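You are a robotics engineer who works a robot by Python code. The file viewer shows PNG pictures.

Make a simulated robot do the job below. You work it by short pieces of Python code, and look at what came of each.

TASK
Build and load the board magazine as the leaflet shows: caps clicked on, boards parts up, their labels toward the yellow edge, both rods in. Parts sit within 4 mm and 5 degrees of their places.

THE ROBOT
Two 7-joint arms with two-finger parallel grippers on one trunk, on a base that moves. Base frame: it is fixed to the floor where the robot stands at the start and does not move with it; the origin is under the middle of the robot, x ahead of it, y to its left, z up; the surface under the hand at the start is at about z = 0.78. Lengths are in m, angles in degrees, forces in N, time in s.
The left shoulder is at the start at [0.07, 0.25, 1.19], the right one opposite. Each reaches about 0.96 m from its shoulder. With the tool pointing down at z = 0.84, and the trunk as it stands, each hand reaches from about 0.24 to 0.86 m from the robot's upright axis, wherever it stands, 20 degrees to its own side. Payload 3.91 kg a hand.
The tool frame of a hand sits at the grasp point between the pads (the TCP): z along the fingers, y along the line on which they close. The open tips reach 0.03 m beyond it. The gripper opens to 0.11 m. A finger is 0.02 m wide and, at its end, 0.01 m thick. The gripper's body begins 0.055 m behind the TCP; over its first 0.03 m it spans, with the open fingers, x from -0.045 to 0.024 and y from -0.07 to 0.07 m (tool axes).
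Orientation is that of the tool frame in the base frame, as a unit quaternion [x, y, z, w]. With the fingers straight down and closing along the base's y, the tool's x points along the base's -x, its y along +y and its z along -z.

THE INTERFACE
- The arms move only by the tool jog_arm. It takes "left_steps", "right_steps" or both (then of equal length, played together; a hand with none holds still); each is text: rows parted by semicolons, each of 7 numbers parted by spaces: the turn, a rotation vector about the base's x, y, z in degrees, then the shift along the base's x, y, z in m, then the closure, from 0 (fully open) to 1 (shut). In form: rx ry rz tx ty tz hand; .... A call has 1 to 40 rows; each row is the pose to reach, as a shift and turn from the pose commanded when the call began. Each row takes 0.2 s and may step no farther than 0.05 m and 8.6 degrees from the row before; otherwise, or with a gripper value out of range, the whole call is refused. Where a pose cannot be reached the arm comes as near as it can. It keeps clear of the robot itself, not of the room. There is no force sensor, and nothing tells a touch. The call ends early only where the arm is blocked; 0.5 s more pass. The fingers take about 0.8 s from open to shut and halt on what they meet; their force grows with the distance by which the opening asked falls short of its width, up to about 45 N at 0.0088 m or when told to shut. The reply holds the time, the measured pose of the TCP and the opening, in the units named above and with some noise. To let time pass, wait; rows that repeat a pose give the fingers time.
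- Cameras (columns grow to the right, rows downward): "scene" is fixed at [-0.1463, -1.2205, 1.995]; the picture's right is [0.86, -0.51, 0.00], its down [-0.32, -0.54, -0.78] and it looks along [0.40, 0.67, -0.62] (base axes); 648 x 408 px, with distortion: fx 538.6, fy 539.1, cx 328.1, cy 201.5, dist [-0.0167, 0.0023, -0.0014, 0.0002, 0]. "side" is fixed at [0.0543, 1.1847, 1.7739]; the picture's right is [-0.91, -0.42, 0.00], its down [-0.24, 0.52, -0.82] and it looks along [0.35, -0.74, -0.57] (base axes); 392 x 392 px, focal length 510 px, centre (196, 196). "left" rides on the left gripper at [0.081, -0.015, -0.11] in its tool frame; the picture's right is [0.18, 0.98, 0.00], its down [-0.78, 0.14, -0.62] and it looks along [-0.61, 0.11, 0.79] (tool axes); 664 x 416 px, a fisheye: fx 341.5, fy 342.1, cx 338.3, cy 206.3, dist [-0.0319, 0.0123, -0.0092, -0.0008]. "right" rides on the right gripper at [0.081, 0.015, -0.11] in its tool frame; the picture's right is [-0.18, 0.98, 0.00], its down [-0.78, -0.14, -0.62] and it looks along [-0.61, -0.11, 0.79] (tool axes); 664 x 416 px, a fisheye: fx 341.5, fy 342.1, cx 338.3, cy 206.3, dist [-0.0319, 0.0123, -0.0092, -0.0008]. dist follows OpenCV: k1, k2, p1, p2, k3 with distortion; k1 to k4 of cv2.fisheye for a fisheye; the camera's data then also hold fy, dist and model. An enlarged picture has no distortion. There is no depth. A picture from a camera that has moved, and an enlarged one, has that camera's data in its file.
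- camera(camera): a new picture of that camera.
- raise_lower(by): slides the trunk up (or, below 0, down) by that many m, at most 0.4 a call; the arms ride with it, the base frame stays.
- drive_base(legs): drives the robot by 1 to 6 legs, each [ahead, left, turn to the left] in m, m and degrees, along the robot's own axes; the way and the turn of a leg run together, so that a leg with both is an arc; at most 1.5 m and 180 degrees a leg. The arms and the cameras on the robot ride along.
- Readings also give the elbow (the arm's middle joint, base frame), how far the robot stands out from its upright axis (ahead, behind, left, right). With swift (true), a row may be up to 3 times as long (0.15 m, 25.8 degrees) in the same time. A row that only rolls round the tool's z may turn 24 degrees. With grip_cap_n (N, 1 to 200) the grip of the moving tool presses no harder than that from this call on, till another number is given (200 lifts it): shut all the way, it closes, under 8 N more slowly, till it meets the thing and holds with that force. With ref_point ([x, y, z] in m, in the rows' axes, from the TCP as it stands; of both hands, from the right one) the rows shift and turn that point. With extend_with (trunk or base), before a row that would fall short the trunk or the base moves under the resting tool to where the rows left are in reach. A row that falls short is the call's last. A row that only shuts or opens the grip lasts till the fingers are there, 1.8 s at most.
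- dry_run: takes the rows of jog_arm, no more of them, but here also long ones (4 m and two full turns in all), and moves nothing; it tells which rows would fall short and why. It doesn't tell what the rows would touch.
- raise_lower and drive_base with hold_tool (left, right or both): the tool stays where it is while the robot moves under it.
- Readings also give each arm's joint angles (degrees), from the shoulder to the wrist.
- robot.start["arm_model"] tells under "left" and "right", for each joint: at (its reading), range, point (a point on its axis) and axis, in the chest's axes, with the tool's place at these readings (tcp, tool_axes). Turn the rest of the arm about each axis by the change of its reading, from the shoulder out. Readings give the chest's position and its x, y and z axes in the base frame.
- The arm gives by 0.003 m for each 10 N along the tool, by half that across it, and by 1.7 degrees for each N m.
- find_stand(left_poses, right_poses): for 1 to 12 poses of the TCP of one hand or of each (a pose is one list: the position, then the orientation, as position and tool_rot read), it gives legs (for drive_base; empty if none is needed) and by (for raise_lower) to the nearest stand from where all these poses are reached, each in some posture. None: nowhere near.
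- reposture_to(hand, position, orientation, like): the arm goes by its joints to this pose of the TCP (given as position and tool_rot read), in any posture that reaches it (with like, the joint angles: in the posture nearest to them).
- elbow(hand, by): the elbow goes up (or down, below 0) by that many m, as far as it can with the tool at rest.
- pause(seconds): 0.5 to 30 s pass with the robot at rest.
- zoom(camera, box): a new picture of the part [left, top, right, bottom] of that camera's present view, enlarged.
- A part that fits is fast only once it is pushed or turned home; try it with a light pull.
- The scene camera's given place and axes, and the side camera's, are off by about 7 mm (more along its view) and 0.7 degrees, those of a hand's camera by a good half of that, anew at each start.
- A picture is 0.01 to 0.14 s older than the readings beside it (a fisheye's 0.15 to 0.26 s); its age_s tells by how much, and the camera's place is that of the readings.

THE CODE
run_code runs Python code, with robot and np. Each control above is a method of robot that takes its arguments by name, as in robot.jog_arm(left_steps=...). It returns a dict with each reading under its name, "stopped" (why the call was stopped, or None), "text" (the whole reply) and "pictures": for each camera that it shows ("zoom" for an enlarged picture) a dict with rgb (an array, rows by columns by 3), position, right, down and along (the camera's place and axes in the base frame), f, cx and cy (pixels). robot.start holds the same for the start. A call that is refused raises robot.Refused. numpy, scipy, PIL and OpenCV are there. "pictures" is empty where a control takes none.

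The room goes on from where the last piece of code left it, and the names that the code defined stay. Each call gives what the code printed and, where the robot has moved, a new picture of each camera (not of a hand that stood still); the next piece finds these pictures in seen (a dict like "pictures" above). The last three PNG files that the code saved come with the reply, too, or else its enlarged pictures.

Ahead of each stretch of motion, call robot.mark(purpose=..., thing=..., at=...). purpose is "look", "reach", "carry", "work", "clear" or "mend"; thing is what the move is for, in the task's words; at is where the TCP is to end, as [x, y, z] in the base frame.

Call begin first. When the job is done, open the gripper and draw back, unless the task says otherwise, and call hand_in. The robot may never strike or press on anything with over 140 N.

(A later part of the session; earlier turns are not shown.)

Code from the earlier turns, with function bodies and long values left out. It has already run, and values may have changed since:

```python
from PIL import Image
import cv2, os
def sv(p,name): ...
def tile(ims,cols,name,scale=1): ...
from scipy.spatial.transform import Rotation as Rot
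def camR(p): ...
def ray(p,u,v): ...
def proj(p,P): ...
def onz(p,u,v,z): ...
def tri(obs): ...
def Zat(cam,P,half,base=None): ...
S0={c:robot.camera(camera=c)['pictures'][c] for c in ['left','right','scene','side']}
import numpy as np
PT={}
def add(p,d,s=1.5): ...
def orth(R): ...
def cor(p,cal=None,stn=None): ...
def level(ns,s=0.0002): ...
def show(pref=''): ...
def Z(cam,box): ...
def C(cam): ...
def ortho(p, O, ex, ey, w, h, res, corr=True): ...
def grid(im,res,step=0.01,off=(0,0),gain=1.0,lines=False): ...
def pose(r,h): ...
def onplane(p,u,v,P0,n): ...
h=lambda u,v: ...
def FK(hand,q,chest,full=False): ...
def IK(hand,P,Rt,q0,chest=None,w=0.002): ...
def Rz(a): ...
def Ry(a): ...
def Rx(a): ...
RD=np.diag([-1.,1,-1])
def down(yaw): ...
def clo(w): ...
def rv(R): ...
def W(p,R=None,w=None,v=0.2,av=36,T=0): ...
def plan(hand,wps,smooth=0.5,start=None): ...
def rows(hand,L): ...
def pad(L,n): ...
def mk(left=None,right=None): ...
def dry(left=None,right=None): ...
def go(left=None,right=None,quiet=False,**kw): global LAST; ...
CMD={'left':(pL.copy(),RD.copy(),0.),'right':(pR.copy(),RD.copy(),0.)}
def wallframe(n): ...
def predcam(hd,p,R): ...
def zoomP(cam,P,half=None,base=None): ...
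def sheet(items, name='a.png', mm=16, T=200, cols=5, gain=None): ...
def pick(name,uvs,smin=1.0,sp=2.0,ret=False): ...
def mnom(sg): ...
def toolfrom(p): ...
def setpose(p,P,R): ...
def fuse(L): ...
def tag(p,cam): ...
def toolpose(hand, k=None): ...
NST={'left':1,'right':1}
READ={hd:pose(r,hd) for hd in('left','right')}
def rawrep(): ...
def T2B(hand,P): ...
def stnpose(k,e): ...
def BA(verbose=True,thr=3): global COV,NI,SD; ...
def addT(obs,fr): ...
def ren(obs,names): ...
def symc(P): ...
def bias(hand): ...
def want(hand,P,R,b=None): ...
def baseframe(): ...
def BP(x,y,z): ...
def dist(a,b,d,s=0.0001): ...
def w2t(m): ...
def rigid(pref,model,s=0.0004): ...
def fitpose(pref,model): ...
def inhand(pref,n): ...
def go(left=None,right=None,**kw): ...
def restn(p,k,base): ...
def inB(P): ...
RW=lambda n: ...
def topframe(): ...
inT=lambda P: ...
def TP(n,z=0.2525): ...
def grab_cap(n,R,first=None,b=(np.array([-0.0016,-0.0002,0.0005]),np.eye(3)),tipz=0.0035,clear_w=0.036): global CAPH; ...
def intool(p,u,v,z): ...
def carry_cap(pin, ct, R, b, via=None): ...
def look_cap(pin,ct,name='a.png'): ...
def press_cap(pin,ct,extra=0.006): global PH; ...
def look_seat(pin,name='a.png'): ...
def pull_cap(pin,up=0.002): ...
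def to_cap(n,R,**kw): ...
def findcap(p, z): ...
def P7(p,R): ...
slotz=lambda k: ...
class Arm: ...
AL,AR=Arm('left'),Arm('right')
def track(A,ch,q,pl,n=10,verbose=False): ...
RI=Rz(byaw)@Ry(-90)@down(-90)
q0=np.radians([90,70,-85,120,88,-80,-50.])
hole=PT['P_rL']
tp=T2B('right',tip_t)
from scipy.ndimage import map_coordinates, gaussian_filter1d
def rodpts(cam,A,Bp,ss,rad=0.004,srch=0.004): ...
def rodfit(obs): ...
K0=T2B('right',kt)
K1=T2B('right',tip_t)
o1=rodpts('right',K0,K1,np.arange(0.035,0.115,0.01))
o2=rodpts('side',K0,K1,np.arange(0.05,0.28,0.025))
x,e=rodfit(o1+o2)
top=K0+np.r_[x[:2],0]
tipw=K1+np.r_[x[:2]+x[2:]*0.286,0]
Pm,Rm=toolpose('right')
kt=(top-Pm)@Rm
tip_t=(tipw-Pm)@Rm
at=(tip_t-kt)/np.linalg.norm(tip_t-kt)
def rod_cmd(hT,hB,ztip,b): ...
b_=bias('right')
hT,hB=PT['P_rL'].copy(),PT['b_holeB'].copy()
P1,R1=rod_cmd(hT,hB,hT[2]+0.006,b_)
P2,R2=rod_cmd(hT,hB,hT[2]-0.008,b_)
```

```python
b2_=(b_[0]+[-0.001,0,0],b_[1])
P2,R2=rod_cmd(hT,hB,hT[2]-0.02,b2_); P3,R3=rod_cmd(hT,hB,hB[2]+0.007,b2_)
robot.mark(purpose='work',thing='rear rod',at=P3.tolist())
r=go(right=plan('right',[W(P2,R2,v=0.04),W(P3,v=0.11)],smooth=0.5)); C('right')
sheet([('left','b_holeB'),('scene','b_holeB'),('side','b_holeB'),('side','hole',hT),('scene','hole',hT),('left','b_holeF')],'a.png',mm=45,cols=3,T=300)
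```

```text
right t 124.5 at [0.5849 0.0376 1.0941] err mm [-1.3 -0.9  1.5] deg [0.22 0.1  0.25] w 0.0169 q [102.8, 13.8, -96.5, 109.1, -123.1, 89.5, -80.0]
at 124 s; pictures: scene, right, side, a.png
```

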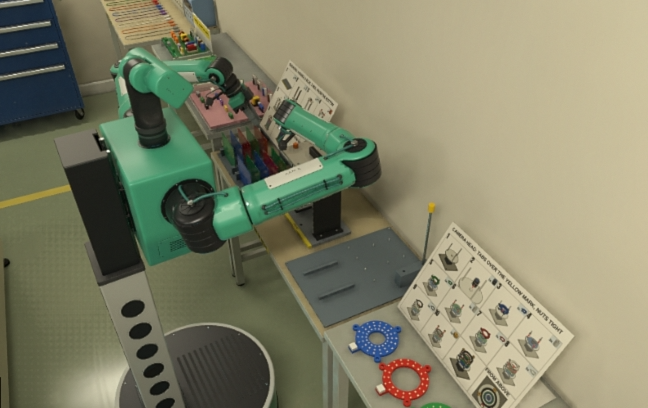

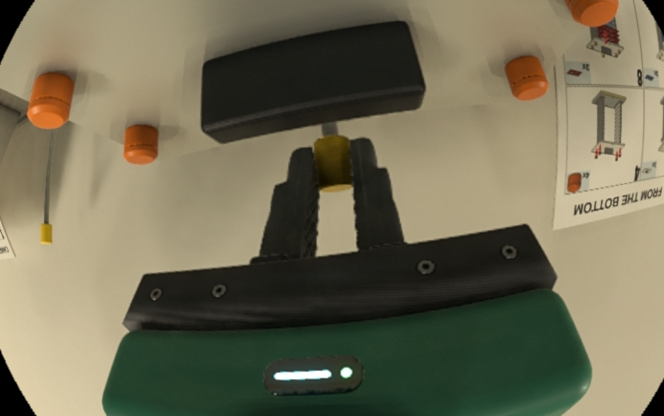

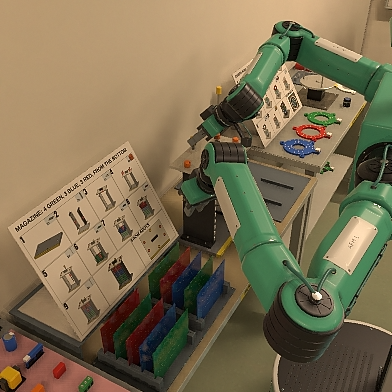

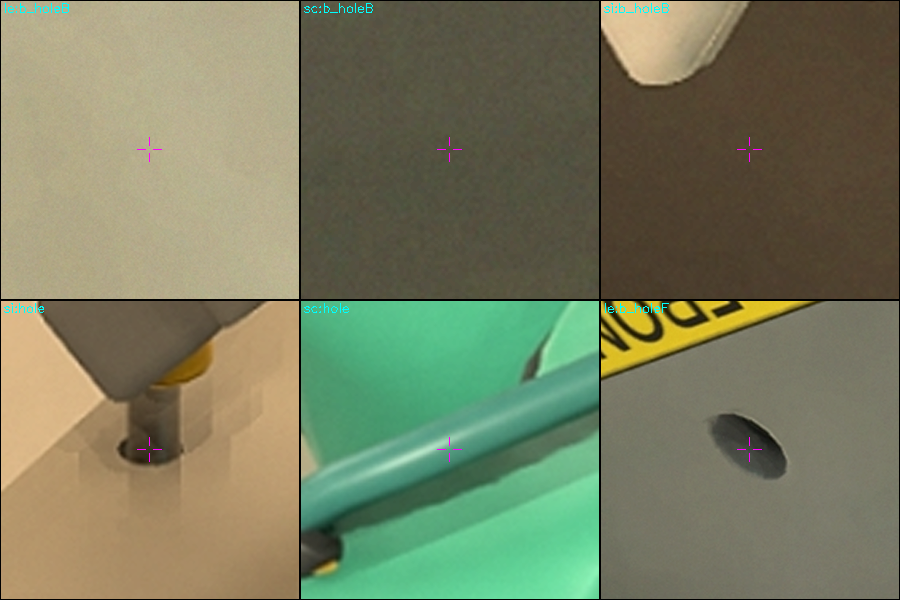

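```python
p0,R0,_=CMD['right']
robot.mark(purpose='work',thing='rear rod',at=(p0+[0,0,-0.0145]).tolist())
r=go(right=plan('right',[W(p0+[0.0004,0.0002,-0.0145],v=0.018)],smooth=0.3)); C('right')
sheet([('side','hole',hT),('left','hole',hT),('right','knob',T2B('right',kt+at*0.015))],'a.png',mm=45,cols=3,T=300)
```

```text
right t 125.9 at [0.5853 0.0374 1.0787] err mm [-1.3 -1.3  0.6] deg [ 0.2  -0.05 -0.  ] w 0.0169 q [101.8, 13.5, -97.6, 109.0, -124.5, 89.0, -79.2]
at 126 s; pictures: scene, right, side, a.png
```

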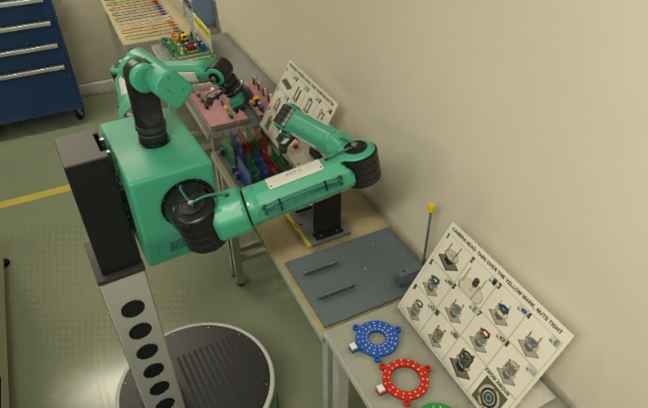

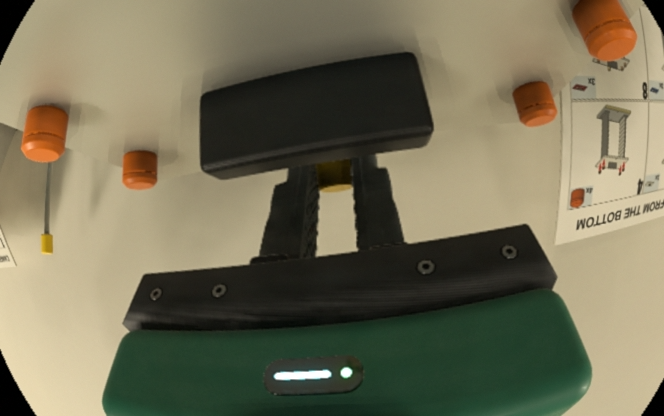

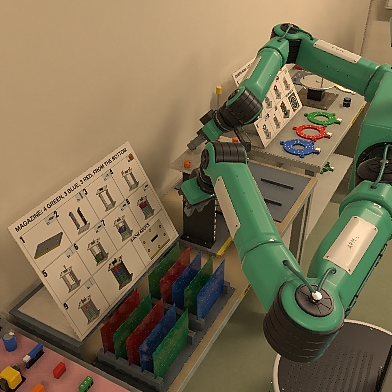

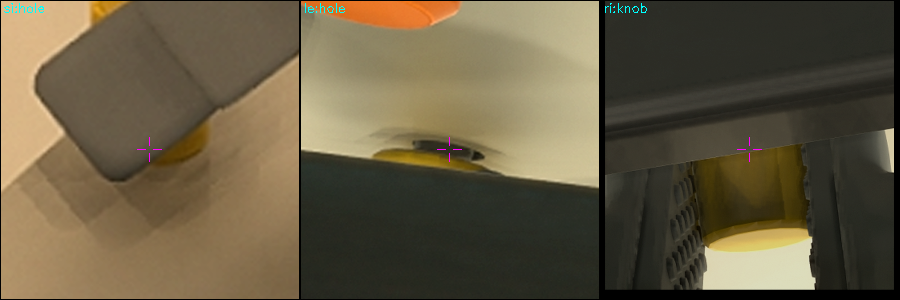

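```python
p0,R0,_=CMD['right']
park=np.array([0.53,-0.23,1.11]); Rp=Rz(30)@Ry(-14)@RD
robot.mark(purpose='clear',thing='rear rod',at=park.tolist())
p1=p0+[0,0,-0.0017]
go(right=[(p1,R0,1.0),(p1,R0,clo(0.036))],quiet=True)
L=plan('right',[W(p1+[-0.03,0,0.055],v=0.1),W([0.54,-0.09,1.14],v=0.2),W(park,Rp,v=0.2)])
r=go(right=L)
sheet([('side','knob',hT+[0,0,0.012]),('scene','knob',hT+[0,0,0.012]),('left','hole',hT),('right','b_holeB')],'a.png',mm=45,cols=4,T=300)
for uv in [(5,380),(5,300),(8,260),(60,120),(200,400),(120,370)]: print(uv,onz(cor(S0['scene']),*uv,0.0))
sv(Z('scene',[0,150,260,408]),'b.png')
```

```text
right t 130.6 at [ 0.5293 -0.2309  1.1098] err mm [-0.7 -0.9 -0.2] deg [ 0.25 -0.2  -0.2 ] w 0.0356 q [104.5, 56.6, -90.3, 118.8, -85.1, 84.3, -147.1]
(5, 380) [-0.6755  0.6171  0.    ]
(5, 300) [-0.6305  1.1108  0.    ]
(8, 260) [-0.5889  1.4111  0.    ]
(60, 120) [-0.0974  2.8582  0.    ]
(200, 400) [0.0132 0.1096 0.    ]
(120, 370) [-0.2369  0.4211  0.    ]
at 131 s; pictures: scene, right, side, a.png, b.png
```

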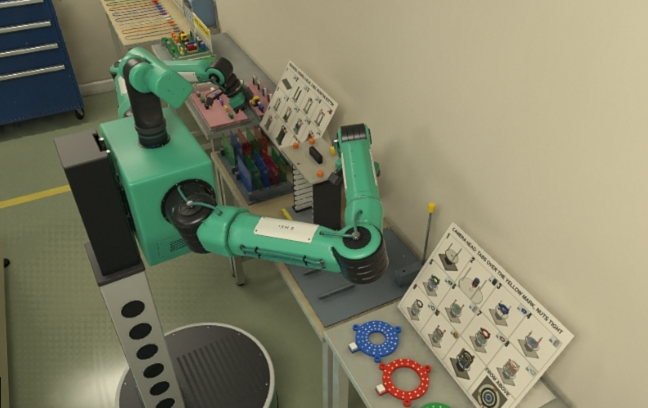

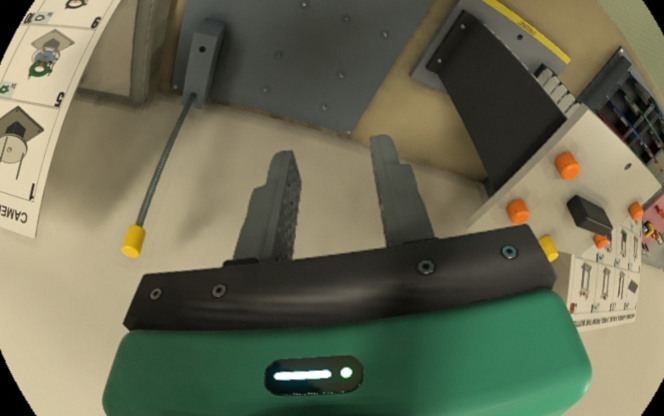

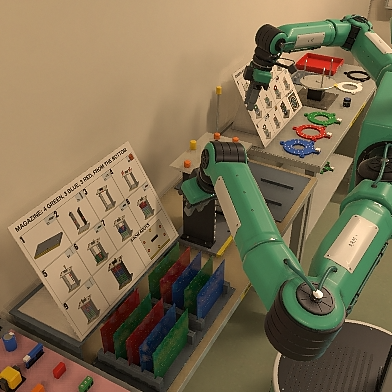

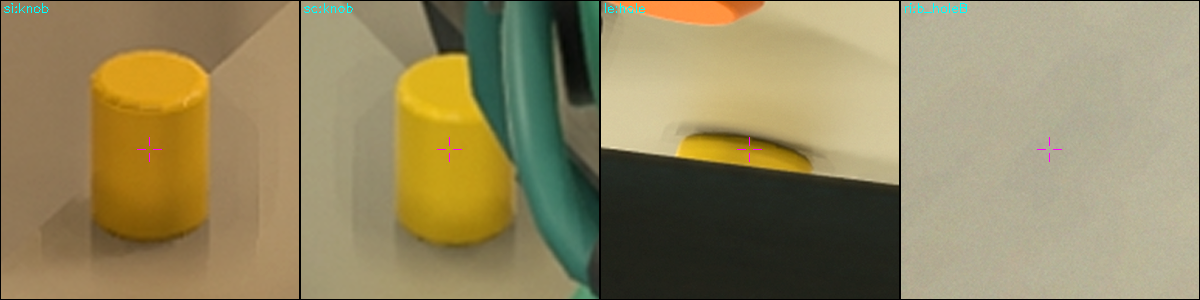

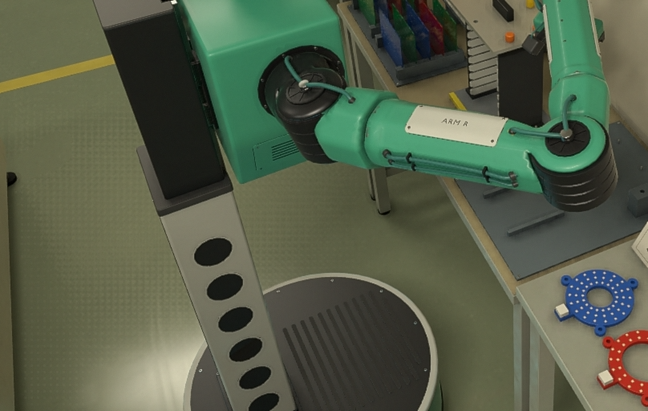

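```python
a_=Z('scene',[0,230,100,330]); b_=Z('scene',[0,308,100,408]); tile([a_['rgb'],b_['rgb']],1,'a.png')
print(sorted(os.listdir('.'))[:60])
print(LAST['stands out'])
```

```text
['.link', '.mark', '.new', '.shown', 'a.png', 'b.png', 'c.png', 'now.json', 'pics', 'printed.txt']
[0.565, 0.29, 0.722, 0.643]
at 131 s; pictures: a.png
```

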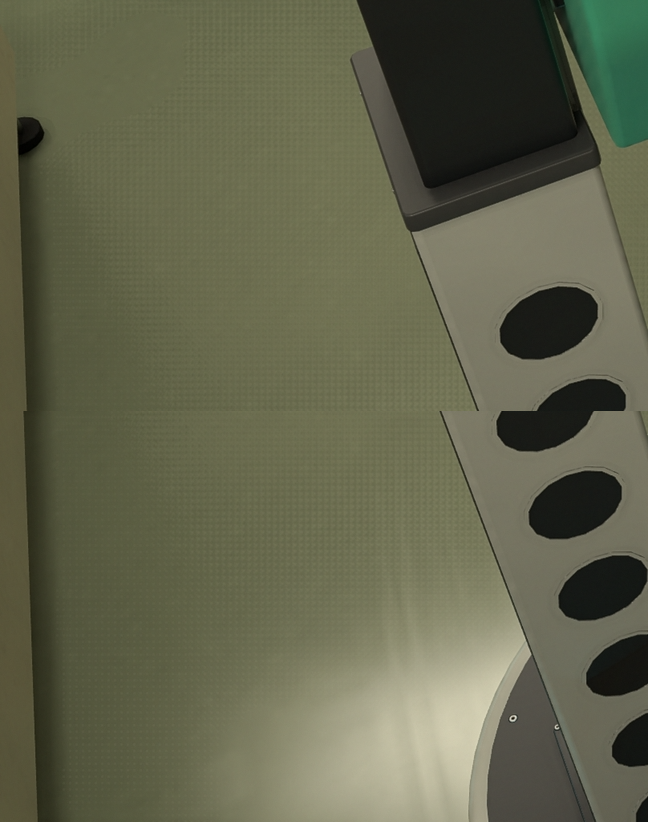

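```python
q=predcam('right',np.array([0.5402,0.0409,1.1037]),down(-92.7))
for nm,uv in [('castor',(67,90)),('board corner',(62,108)),('board edge',(45,30)),('board edge2',(5,140)),('dark cart castor',(145,238)),('dark cart corner',(100,175)),('dark cart',(85,320)),('robot base rear',(97,80))]:
    print(nm,onz(q,*uv,0.0).round(2),onz(q,*uv,0.15).round(2),onz(q,*uv,0.3).round(2))
```

```text
castor [-0.72  0.15  0.  ] [-0.57  0.14  0.15] [-0.41  0.14  0.3 ]
board corner [-0.81  0.08  0.  ] [-0.64  0.09  0.15] [-0.47  0.09  0.3 ]
board edge [-0.72  0.48  0.  ] [-0.56  0.44  0.15] [-0.4   0.39  0.3 ]
board edge2 [-1.49  0.14  0.  ] [-1.23  0.14  0.15] [-0.98  0.13  0.3 ]
dark cart castor [-0.76 -0.78  0.  ] [-0.6  -0.67  0.15] [-0.43 -0.55  0.3 ]
dark cart corner [-0.79 -0.33  0.  ] [-0.63 -0.27  0.15] [-0.46 -0.22  0.3 ]
dark cart [-2.24 -1.57  0.  ] [-1.9  -1.36  0.15] [-1.55 -1.15  0.3 ]
robot base rear [-0.51  0.11  0.  ] [-0.38  0.11  0.15] [-0.25  0.11  0.3 ]
at 131 s; pictures: none, as the robot has not moved
```

```python
def after(r):
    global LAST
    LAST=r
    for hd in ('left','right'): NST[hd]+=1; READ[hd]=pose(r,hd)
robot.mark(purpose='reach',thing='green board',at=[0.285,0.33,1.21])
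r0=LAST
r=robot.drive_base(legs=[[-0.17,0,0]]); print(r['text'])
r=robot.raise_lower(by=0.12); after(r); print(r['text'])
x0_,y0_,h0_=r0['robot x, y, heading']; x1_,y1_,h1_=r['robot x, y, heading']
dz=r0['trunk travel left (down, up)'][0]-r['trunk travel left (down, up)'][0]
for hd in ('left','right'):
    p,R,g_=CMD[hd]; Rr_=Rz(h1_-h0_)
    CMD[hd]=(Rr_@(p-[x0_,y0_,0])+[x1_,y1_,dz],Rr_@R,g_)
    P_,R_=pose(r,hd); print(hd,(P_-CMD[hd][0])*1000,rv(R_@CMD[hd][1].T))
```

```text
time_s: 132.7
left_position: [0.2852, 0.3299, 1.0909]
left_tool_rot: [0.249, 0.934, -0.066, 0.248]
left_grip_width: 0.0197
left_joint angles: [81.8, 85.0, -68.6, 135.5, -92.1, 71.8, -158.0]
left_elbow: [-0.0433, 0.6476, 1.1897]
right_position: [0.3602, -0.2309, 1.1098]
right_tool_rot: [-0.256, 0.959, 0.032, 0.118]
right_grip_width: 0.0356
right_joint angles: [104.5, 56.5, -90.4, 118.7, -85.1, 84.4, -147.1]
right_elbow: [0.1311, -0.5736, 1.2508]
trunk travel left (down, up): [-0.626, 0.314]
robot x, y, heading: [-0.1677, 0.0001, 0.0]
stands out: [0.566, 0.29, 0.722, 0.642]
chest position: [-0.1641, 0.0005, 1.1903]
chest axes: [[1.0, -0.0001, -0.0033], [0.0001, 1.0, -0.0004], [0.0033, 0.0004, 1.0]]
time_s: 134.8
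left_position: [0.2859, 0.3301, 1.2089]
left_tool_rot: [0.249, 0.934, -0.066, 0.248]
left_grip_width: 0.0197
left_joint angles: [78.6, 85.0, -65.6, 135.6, -92.4, 71.9, -158.0]
left_elbow: [-0.0461, 0.6469, 1.3108]
right_position: [0.3606, -0.2304, 1.229]
right_tool_rot: [-0.256, 0.959, 0.032, 0.118]
right_grip_width: 0.0356
right_joint angles: [104.1, 56.6, -90.3, 118.8, -85.4, 84.3, -147.0]
right_elbow: [0.1288, -0.5733, 1.3711]
trunk travel left (down, up): [-0.746, 0.194]
robot x, y, heading: [-0.1676, 0.0001, 0.0]
stands out: [0.566, 0.29, 0.722, 0.642]
chest position: [-0.1637, 0.0001, 1.3112]
chest axes: [[1.0, -0.0001, -0.0031], [0.0001, 1.0, -0.0004], [0.0031, 0.0004, 1.0]]
left [ 1.8 -1.7 -2.1] [0.1418 0.2215 0.1481]
right [ 1.5 -2.2 -2. ] [ 0.0697 -0.0107 -0.1007]
at 135 s; pictures: scene, right, left, side
```

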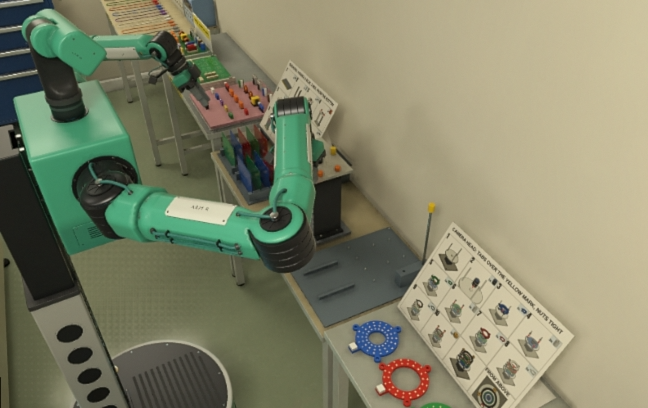

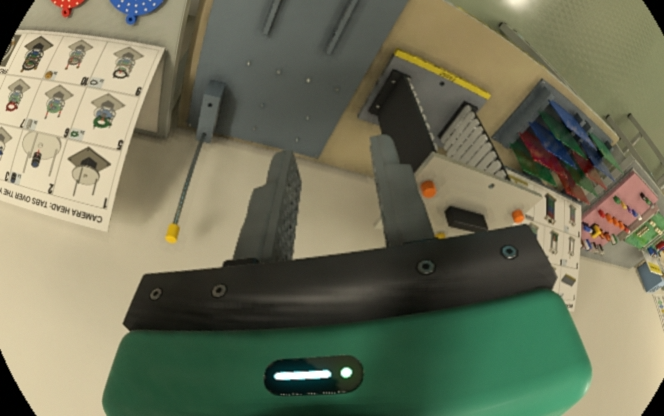

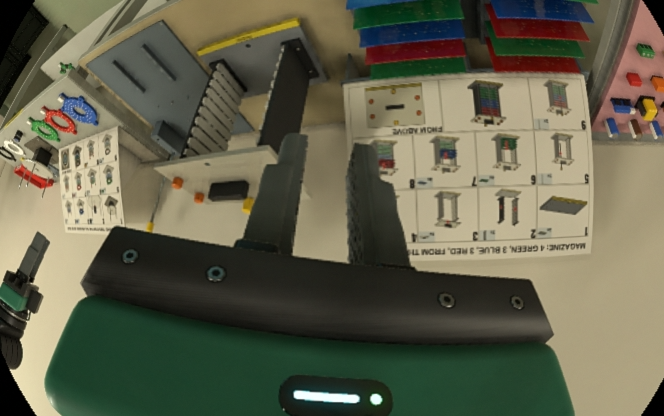

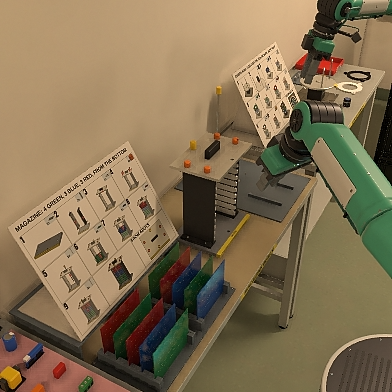

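```python
for hd in ('left','right'):
    p,R,g_=CMD[hd]; CMD[hd]=(p+[0.0015,-0.0018,-0.001],R,g_)
sheet([('right',n) for n in ['b_holeF','b_cFL','b_cFR','R_hF','R_fFR','P_rR','P_c3','P_c1','k2','s_kFR']]+[('left',n) for n in ['b_holeF','b_cFL','b_cFR','L_fBR','R_fFL','P_rR','P_c1','P_c3','s_tFL','k2']]+[('side',n) for n in ['b_holeF','b_cFL','b_cFR','P_c1','P_c3']],'a.png',mm=24,cols=5)
sheet([('left',c+str(i)+e) for c in 'AB' for i in range(5) for e in 'lr'],'b.png',mm=20,cols=5)
sheet([('side',c+str(i)+e) for c in 'AB' for i in range(5) for e in 'lr'],'c.png',mm=20,cols=5)
```

```text
out of view left A0l
out of view left B0r
at 135 s; pictures: a.png, b.png, c.png
```

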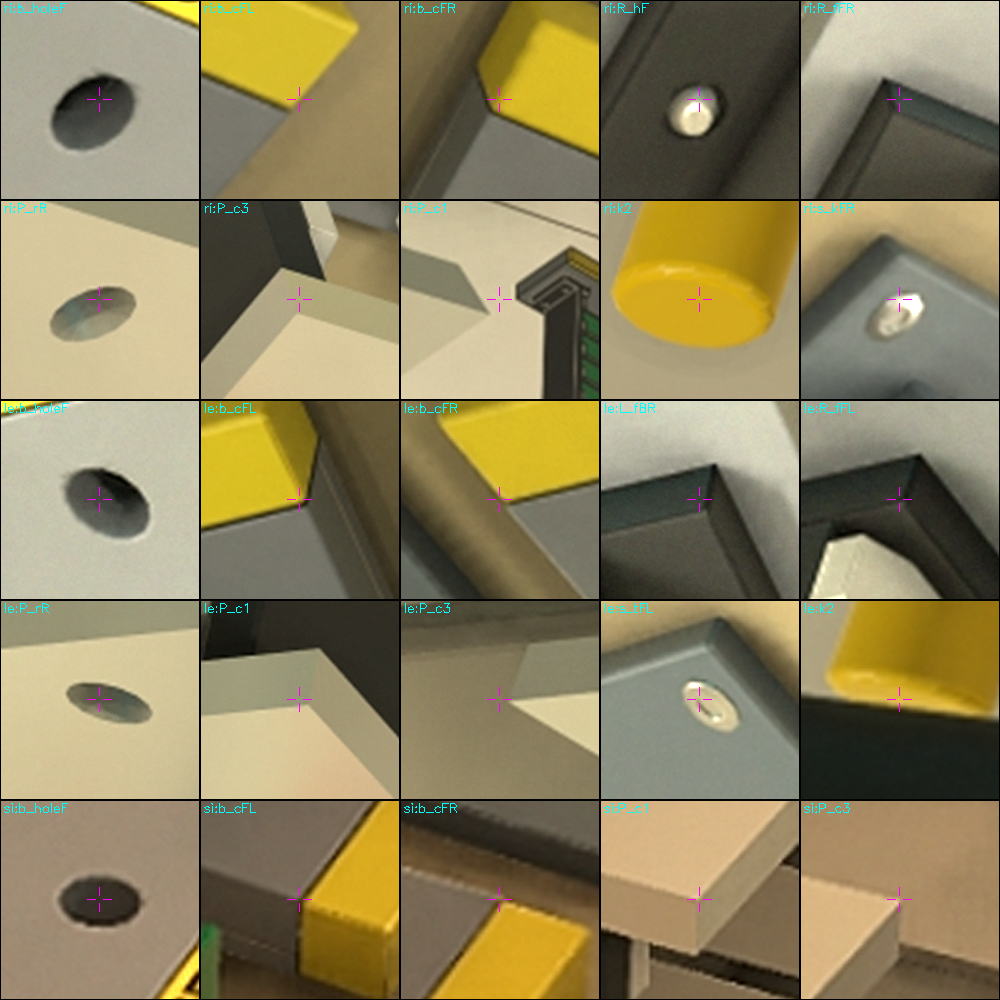

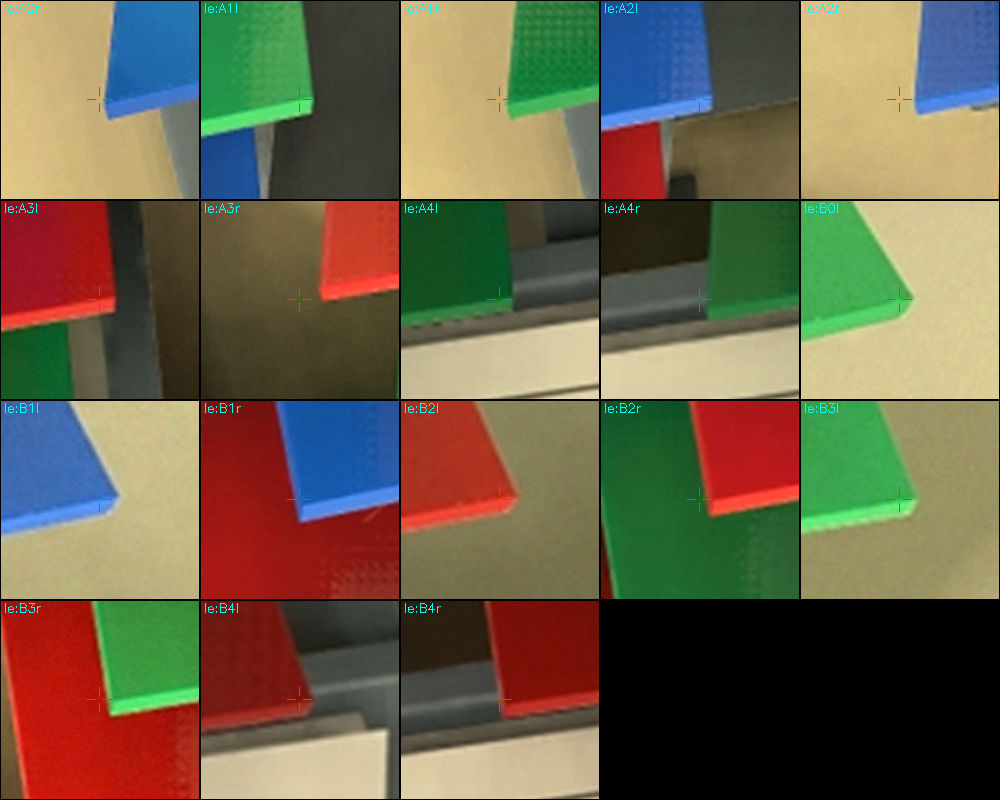

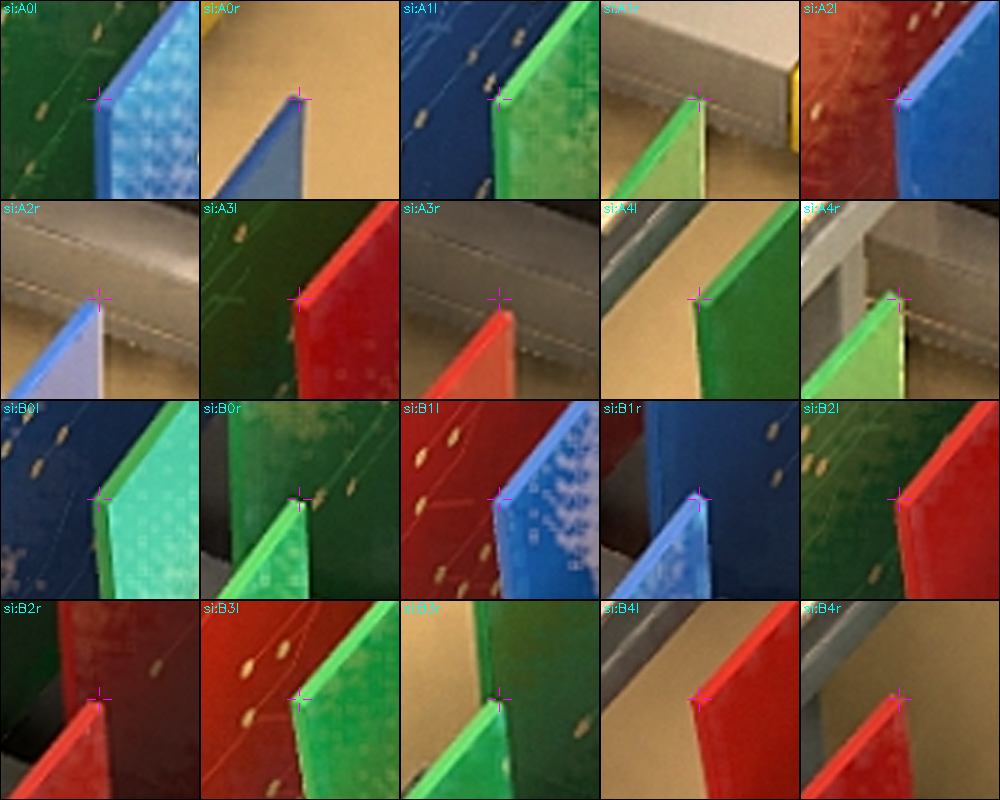

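```python
pick('a.png',[(93,112),(292,109),(491,112),(891,112),(93,314),(297,314),(490,314),(693,308),(894,315),(107,503),(306,503),(506,504),(708,504),(908,503),(109,703),(309,703),(510,703),(711,705),(100,901),(302,901),(501,902),(698,899),(899,899)])
pick('b.png',[(107,110),(312,105),(510,110),(711,104),(917,107),(114,302),(322,293),(512,304),(709,312),(908,304),(114,503),(301,514),(513,504),(711,508),(912,506),(112,708),(310,710),(503,711)])
pick('c.png',[(102,104),(297,98),(501,103),(697,98),(902,104),(96,302),(301,302),(507,311),(701,302),(896,296),(101,503),(299,501),(501,503),(699,495),(902,504),(97,702),(300,703),(496,702),(699,705),(897,697)],smin=0.5)
BA(); B0,byaw=baseframe(); print(B0,byaw)
BD={}
for c in 'AB':
    for i in range(5):
        l,r_=PT[c+str(i)+'l'],PT[c+str(i)+'r']; d=l-r_; BD[c+str(i)]=((l+r_)/2,np.degrees(np.arctan2(-d[0],d[1])))
        print(c,i,(l+r_)/2,round(np.linalg.norm(d)*1000,1),round(BD[c+str(i)][1],2))
for hd in('left','right'): print(bias(hd)[0],rv(bias(hd)[1]))
sv(Z('side',[165,140,265,260]),'a.png'); sv(Z('right',[380,50,540,210]),'b.png')
```

```text
cost 326.3 dof 888
left [4.38 0.6  3.  ] [-0.218  0.202 -0.082] sd [0.13 0.49 0.51] [0.049 0.044 0.039]
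right [ 0.12  0.94 -5.24] [0.033 0.502 0.4  ] sd [0.12 0.48 0.52] [0.046 0.044 0.04 ]
scene [ -7.25  -3.   -10.2 ] [ 0.474 -0.172 -0.078] sd [1.55 1.29 1.11] [0.041 0.051 0.039]
side [-0.34  3.1  -0.9 ] [ 0.013 -0.12  -0.339] sd [1.05 1.05 0.96] [0.038 0.042 0.039]
  big A3r ('right', 3) [-2.5  4.9]
[0.5397 0.0418 0.7949] -2.942498629582333
A 0 [0.4051 0.3445 0.8956] 145.7 -3.88
A 1 [0.4389 0.3423 0.8956] 145.8 -3.84
A 2 [0.4729 0.34   0.8956] 145.9 -3.89
A 3 [0.507  0.3376 0.8955] 146.1 -3.71
A 4 [0.5407 0.3357 0.8956] 145.6 -3.97
B 0 [0.4176 0.5341 0.8953] 146.1 -3.7
B 1 [0.4516 0.5319 0.8955] 145.9 -3.74
B 2 [0.4856 0.5297 0.8954] 146.1 -3.79
B 3 [0.5195 0.5274 0.8953] 145.9 -3.7
B 4 [0.5534 0.5253 0.8953] 146.1 -3.72
[-0.0006 -0.0006 -0.0007] [-0.0526  0.2127 -0.067 ]
[-0.0009 -0.0002 -0.0012] [-0.0378 -0.0626  0.0493]
at 135 s; pictures: a.png, b.png
```

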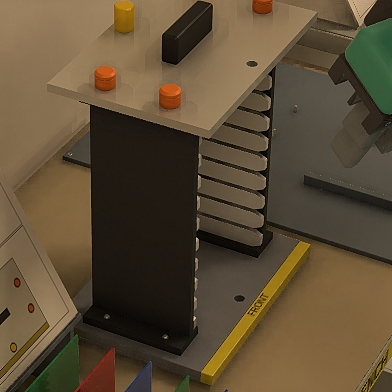

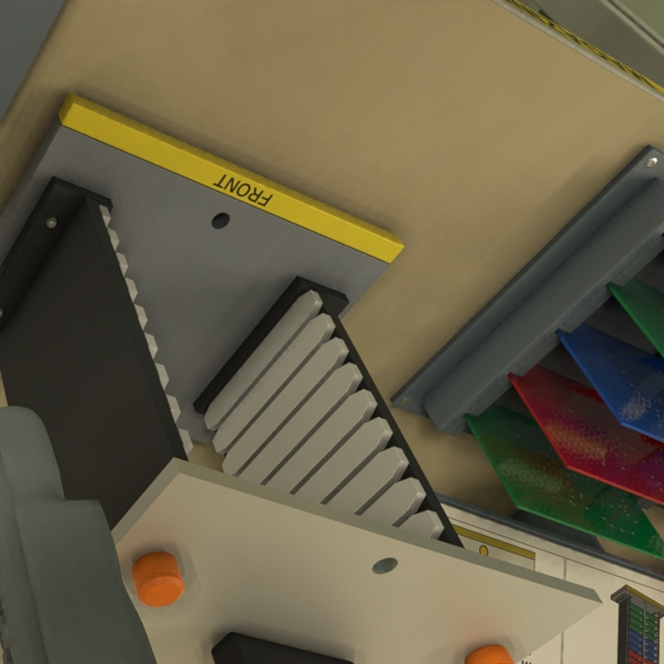

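```python
Re=Z('right',[400,10,540,150]); sv(Re,'a.png')
De=Z('side',[205,195,305,295]); Image.fromarray(cv2.resize(De['rgb'],None,fx=2,fy=2,interpolation=cv2.INTER_CUBIC)).save('b.png')
Le=Z('left',[170,0,330,110]); sv(Le,'c.png')
CH=np.array(LAST['chest position'])
OFF=0.018; BITE=0.014
def grasp_pose(n):
    c,ya=BD[n]; R=down(ya-90); return c+R[:,0]*OFF+[0,0,0.03-BITE],R
g,R=grasp_pose('A1'); print(g,R.round(2))
q,e,m,P=AL.ik(np.array([0.40,0.36,1.10])-CH,R,q0); print(np.degrees(q).round(),e,m.round(),P[3]+CH)
```

```text
[0.4401 0.3603 0.9116] [[ 0.07  1.    0.  ]
 [ 1.   -0.07  0.  ]
 [ 0.    0.   -1.  ]]
[ 88.  61. -91. 103.  88. -88. -52.] 2.1739672910071838e-16 [ 82.  84.  56.  41.  76.  27. 120.] [0.111  0.5914 1.304 ]
at 135 s; pictures: a.png, b.png, c.png
```

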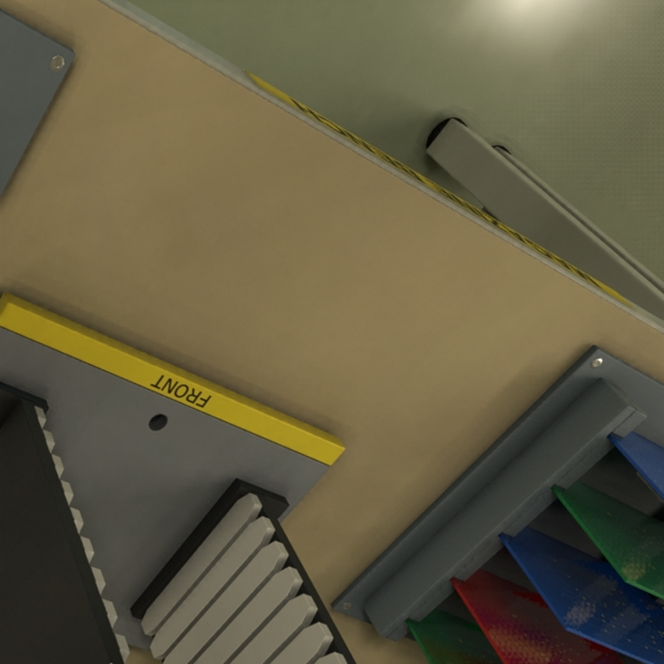

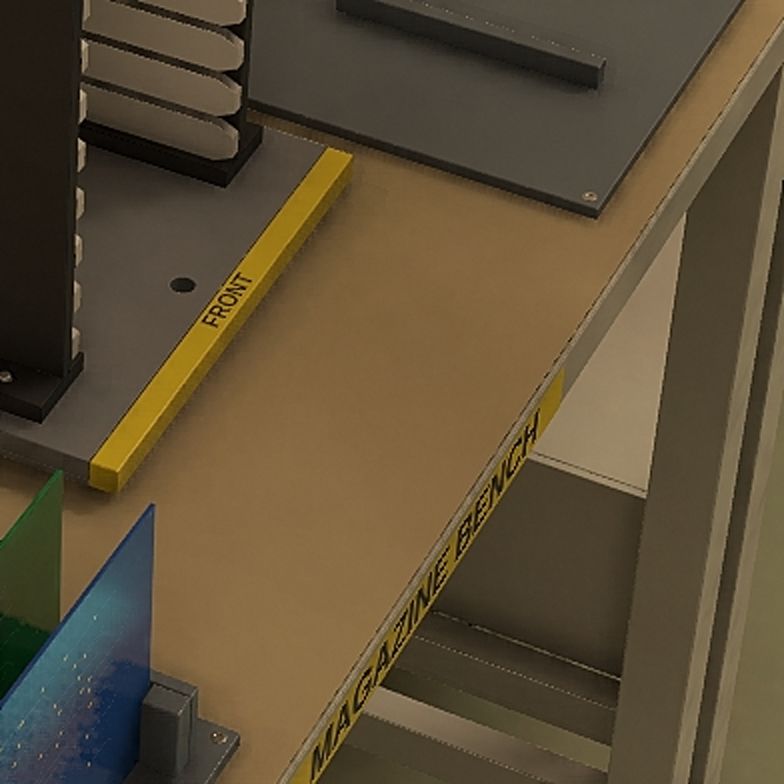

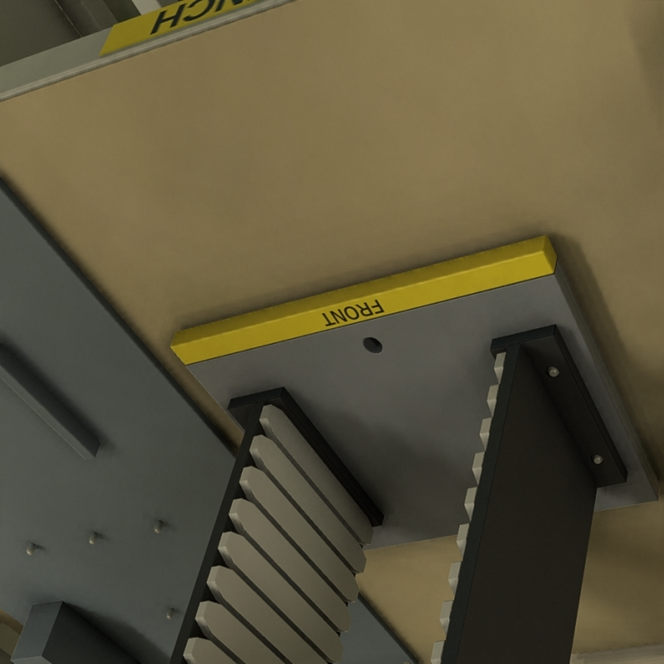

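```python
print('label top corner',inB(tri([(cor(De),*h(563,367)),(cor(Le),100,53)])[0]),inB(tri([(cor(De),*h(563,367)),(cor(Le),100,53),(cor(Re),250,76)])[0]))
print('strip bottom',inB(tri([(cor(De),*h(117,492)),(cor(Le),547,235)])[0]),'strip top',inB(tri([(cor(De),*h(119,470)),(cor(Le),541,251)])[0]))
for p,uvs in ((De,[h(560,362),h(420,562),h(300,745)]),(Le,[(0,98),(150,48),(290,3)]),(Re,[(120,8),(400,172),(600,297)])):
    for uv in uvs: print(inB(onz(cor(p),*uv,B0[2]-0.0125)),end=' ')
    print()
robot.mark(purpose='reach',thing='green board',at=[0.40,0.36,1.10])
r=robot.reposture_to(hand='left',position=[0.40,0.36,1.10],orientation=list(map(float,Rot.from_matrix(R).as_quat())),like=[float(x) for x in np.degrees(q).round()])
after(r); print(r['text']); CMD['left']=(np.array([0.40,0.36,1.10]),R,CMD['left'][2])
```

```text
label top corner [-202.1  -49.5  -22. ] [-202.1  -51.4  -24.1]
strip bottom [-87.2 110.  -10.1] strip top [-86.6 108.   -0.9]
[-203.1  -40.7  -12.5] [-198.7   89.2  -12.5] [-197.5  193.8  -12.5] 
[-203.4 -101.2  -12.5] [-201.7  -19.6  -12.5] [-199.8   49.1  -12.5] 
[-203.1 -125.2  -12.5] [-201.5   34.6  -12.5] [-197.4  179.3  -12.5] 
time_s: 139.5
left_position: [0.4002, 0.3595, 1.0998]
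left_tool_rot: [0.73, 0.684, 0.0, 0.0]
left_grip_width: 0.0197
left_joint angles: [84.0, 61.7, -85.4, 104.0, 86.9, -89.8, -51.6]
left_elbow: [0.1102, 0.5916, 1.2939]
right_position: [0.3593, -0.23, 1.23]
right_tool_rot: [-0.256, 0.959, 0.032, 0.118]
right_grip_width: 0.0356
right_joint angles: [104.1, 56.6, -90.3, 119.0, -85.4, 84.2, -146.9]
right_elbow: [0.1315, -0.573, 1.3703]
trunk travel left (down, up): [-0.746, 0.194]
robot x, y, heading: [-0.1676, 0.0001, 0.0]
stands out: [0.626, 0.29, 0.668, 0.643]
chest position: [-0.163, 0.0003, 1.3135]
chest axes: [[1.0, -0.0001, -0.0035], [0.0001, 1.0, -0.0003], [0.0035, 0.0003, 1.0]]
at 140 s; pictures: scene, left, side
```

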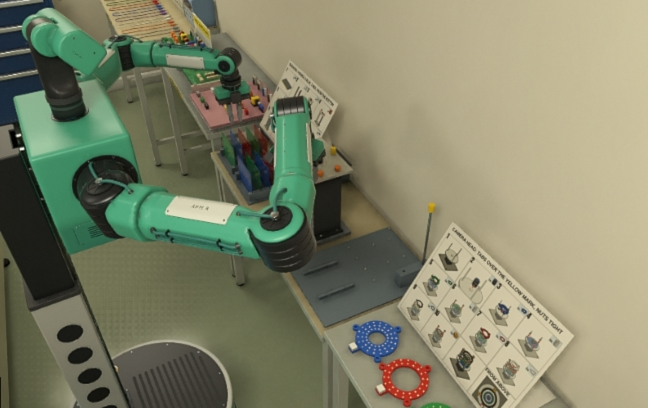

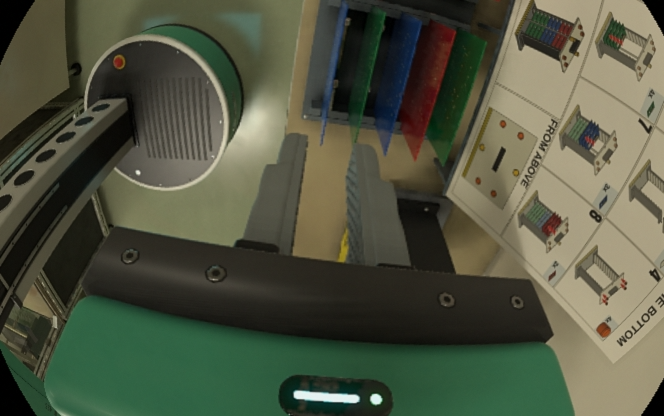

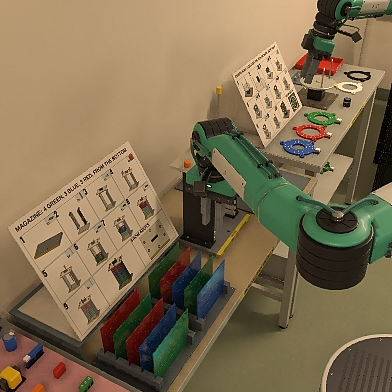

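```python
C('left'); print(bias('left')[0],rv(bias('left')[1]))
BITE=0.010
g,R=grasp_pose('A1'); bl=(np.array([0,-0.0003,0.0]),np.eye(3))
Pg,Rg=want('left',g,R,bl)
robot.mark(purpose='reach',thing='green board',at=g.tolist())
L=plan('left',[W(Pg+[0,0,0.05],Rg,0.016,v=0.18),W(Pg,v=0.06)])
r=go(left=L+[(Pg,Rg,1.0)],grip_cap_n=25)
sv(Z('left',[230,0,450,220]),'a.png')
```

```text
[-0.0004 -0.0007 -0.0004] [ 0.0305 -0.0372 -0.0415]
left t 143.4 at [0.4414 0.3603 0.9164] err mm [ 1.3 -0.3  0.8] deg [-0.07  0.41  0.11] w 0.0007 q [70.9, 52.6, -92.5, 87.6, 78.9, -72.2, -56.9]
at 143 s; pictures: scene, left, side, a.png
```

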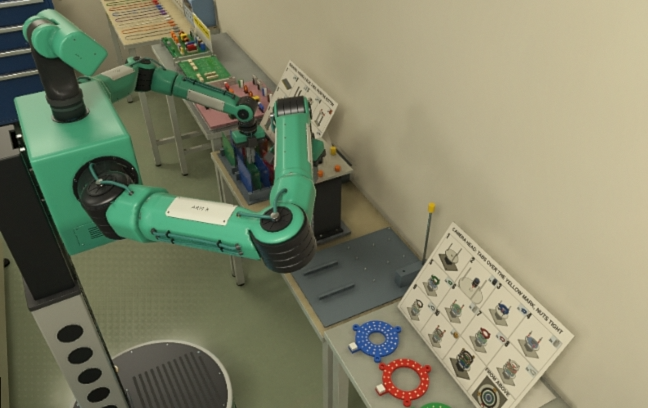

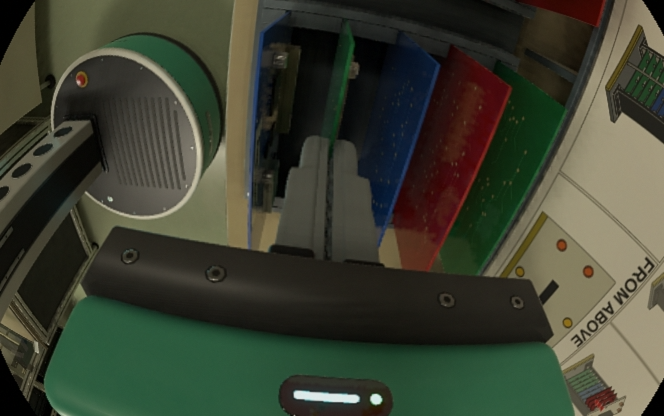

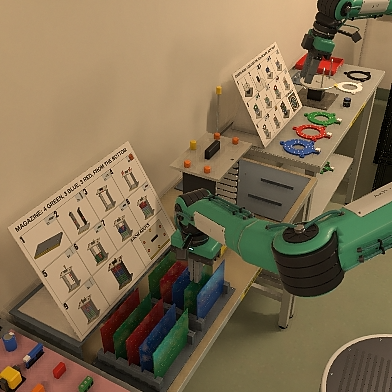

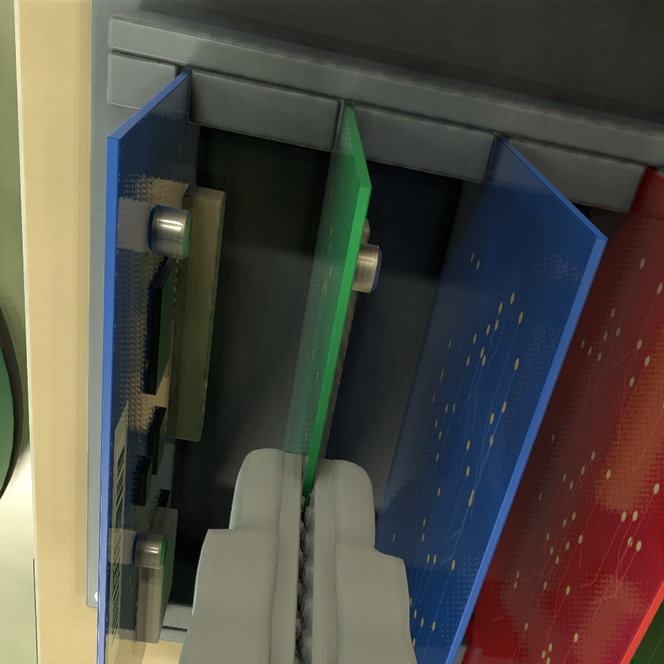

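```python
src6='''
def boxd(P,lo,hi): return np.linalg.norm(np.maximum(np.maximum(np.array(lo)-P,P-np.array(hi)),0),axis=1)
def gridpts(xs,ys,zs): return np.array([[x,y,z] for x in xs for y in ys for z in zs],float)
HP={'fing':gridpts([-.01,.01],[-.018,.018],[.03,0,-.05]),'hous':gridpts([-.024,0,.024],[-.056,0,.056],[-.055,-.075,-.105]),'bump':gridpts([-.045],[-.025,.025],[-.07,-.105]),
 'cam':gridpts([.062,.10],[-.035,.005],[-.09,-.135]),'wrist':gridpts([-.045,.045],[-.045,.045],[-.15,-.19,-.235])}
def boardpts(D=0.11): return gridpts(np.linspace(-0.073-OFF,0.073-OFF,9),[0,0.008],np.linspace(0.03-BITE,0.03-BITE+D,7))
def obst(P):
    Q=(P-B0)@Rz(byaw); K=(P-BD['A0'][0])@Rz(-3.8); d={}
    d['top']=boxd(Q,[-.075,-.11,.246],[.075,.11,.283])
    d['wallL']=boxd(Q,[-.05,.068,0],[.05,.10,.246]); d['wallR']=boxd(Q,[-.05,-.10,0],[.05,-.068,.246])
    d['base']=boxd(Q,[-.087,-.11,-.012],[.075,.11,0]); d['table']=boxd(Q,[-.202,-.5,-.04],[.3,.7,-.012])
    d['rack']=boxd(K,[-.002,-.074,-.115],[.148,.264,0]); d['comb']=boxd(K,[-.02,-.09,-.115],[.16,.28,-.075])
    n=np.array([0.26,0,-0.147]); n/=np.linalg.norm(n); s=-((P-[0.567,0.2,0.864])@Rz(-3.8))@n
    d['leaf']=np.where((P[:,1]>0.18)&(P[:,2]>0.85),s,1)
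    return d
def clear(L,board=True,skip=()):
    out={}
    for i in range(len(L)):
        for s in ((0.5,1) if i else (1,)):
            a,b=L[max(i-1,0)],L[i]; p=a[0]+(b[0]-a[0])*s; R=orth(a[1]+(b[1]-a[1])*s)
            for nm,pts in list(HP.items())+([('board',boardpts())] if board else []):
                for o,dd in obst(pts@R.T+p).items():
                    if nm in('board','fing') and o in('rack','comb') and R[2,2]<-0.9995 and np.linalg.norm((p-L[0][0])[:2] if board else (p-L[-1][0])[:2])<0.006: continue
                    if dd.min()<out.get((nm,o),(0.03,))[0]: out[(nm,o)]=(dd.min(),i)
    print(len(L),'rows; clearances mm:',{k:(round(v[0]*1000),v[1]) for k,v in out.items()})
def slot_tcp(k,lead,D=0.11,dz=0.0):
    # TCP with the board's leading edge at base x = lead
    return BP(lead-D-(0.03-BITE),OFF,slotz(k)+dz)
def carry_board(k,b,lead=-0.062):
    p0,R0,_=CMD['left']; tgt=slot_tcp(k,lead); Pt,Rt_=want('left',tgt,RI,b)
    rr=Rot.from_matrix(Rt_@R0.T).as_rotvec(); Rf=lambda s:Rot.from_rotvec(rr*s).as_matrix()@R0
    up=p0+[0,0,0.135]; front=Pt+Rz(byaw)@[-0.032,0,0.004]
    via=np.array([0.325,0.225,max(1.01,0.5*(front[2]+up[2]))])
    s=0.6 if p0[1]<0.45 else 0.68
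    return plan('left',[W(p0+[0,0,0.035],v=0.08),W(up,v=0.17),W(via,Rf(s),v=0.22,av=40),W(front,Rt_,v=0.2,av=40),W(Pt,v=0.06)]),tgt
'''
exec(src6)
RI=Rz(byaw)@Ry(-90)@down(-90)
bi=(np.array([0,0,0.0]),np.eye(3))
L,tgt=carry_board(0,bi); clear(L)
for l in L: print(l[0].round(3),round(np.degrees(np.arccos(-l[1][2,2]))),end='; ')
dry(left=L)
```

```text
24 rows; clearances mm: {('board', 'table'): (6, 0), ('board', 'rack'): (9, 6), ('fing', 'table'): (22, 23), ('board', 'wallL'): (12, 23), ('board', 'wallR'): (12, 23), ('board', 'base'): (28, 23)}
[0.44  0.361 0.919] 0; [0.44  0.361 0.928] 0; code82:42: RuntimeWarning: invalid value encountered in arccos
  for l in L: print(l[0].round(3),round(np.degrees(np.arccos(-l[1][2,2]))),end='; ')
Traceback (most recent call last):
  File "code82", line 42, in <module>
    for l in L: print(l[0].round(3),round(np.degrees(np.arccos(-l[1][2,2]))),end='; ')
                                    ~~~~~^^^^^^^^^^^^^^^^^^^^^^^^^^^^^^^^^^^
ValueError: cannot convert float NaN to integer
at 143 s; pictures: none, as the robot has not moved
```

```python
for l in L: print(l[0].round(3),round(np.degrees(np.arccos(np.clip(-l[1][2,2],-1,1)))),end='; ')
Pi,Ri=want('left',slot_tcp(0,-0.021),RI,bi)
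dry(left=L+[(Pi,Ri,1.0)])
CH=np.array(LAST['chest position']); q=np.radians(LAST['left_joint angles'])
for l in L[::3]+[L[-1]]:
    for _ in range(1): q,e,m,P=AL.ik(l[0]-CH,l[1],q,n=20,k=0.05)
    print(np.degrees(q).round(),round(e,4),(P[3]+CH).round(2))
```

```text
[0.44  0.361 0.919] 0; [0.44  0.361 0.928] 0; [0.44  0.361 0.944] 0; [0.44  0.361 0.968] 0; [0.44  0.361 0.998] 0; [0.439 0.359 1.027] 1; [0.432 0.351 1.042] 4; [0.418 0.335 1.043] 10; [0.402 0.315 1.037] 18; [0.386 0.296 1.031] 26; [0.369 0.277 1.026] 33; [0.353 0.258 1.02 ] 41; [0.338 0.238 1.013] 48; [0.328 0.217 0.997] 55; [0.323 0.193 0.972] 61; [0.322 0.169 0.943] 67; [0.321 0.144 0.913] 73; [0.319 0.119 0.884] 79; [0.318 0.095 0.855] 84; [0.321 0.078 0.835] 88; [0.329 0.071 0.826] 90; [0.34  0.07  0.824] 90; [0.346 0.07  0.823] 90; [0.349 0.07  0.823] 90; 25 rows: every row is in reach
[ 70.  52. -91.  87.  78. -73. -57.] 0.0 [0.15 0.56 1.22]
[ 73.  54. -89.  91.  80. -78. -56.] 0.0 [0.14 0.56 1.24]
[ 78.  58. -86.  99.  81. -82. -52.] 0.0 [0.13 0.58 1.27]
[ 72.  63. -87. 120.  55. -69. -31.] 0.0 [0.09 0.6  1.25]
[ 59.  61. -90. 134.  12. -70.  -6.] 0.0 [0.08 0.59 1.2 ]
[ 42.  48. -93. 125. -28. -77.   7.] 0.0 [0.09 0.53 1.1 ]
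[ 30.  32. -94. 102. -58. -79.  18.] 0.0 [0.08 0.45 1.01]
[ 28.  26. -91.  90. -66. -77.  24.] 0.0 [0.07 0.41 0.98]
[ 26.  25. -88.  89. -67. -74.  23.] 0.0 [0.07 0.4  0.98]
at 143 s; pictures: scene, side
```

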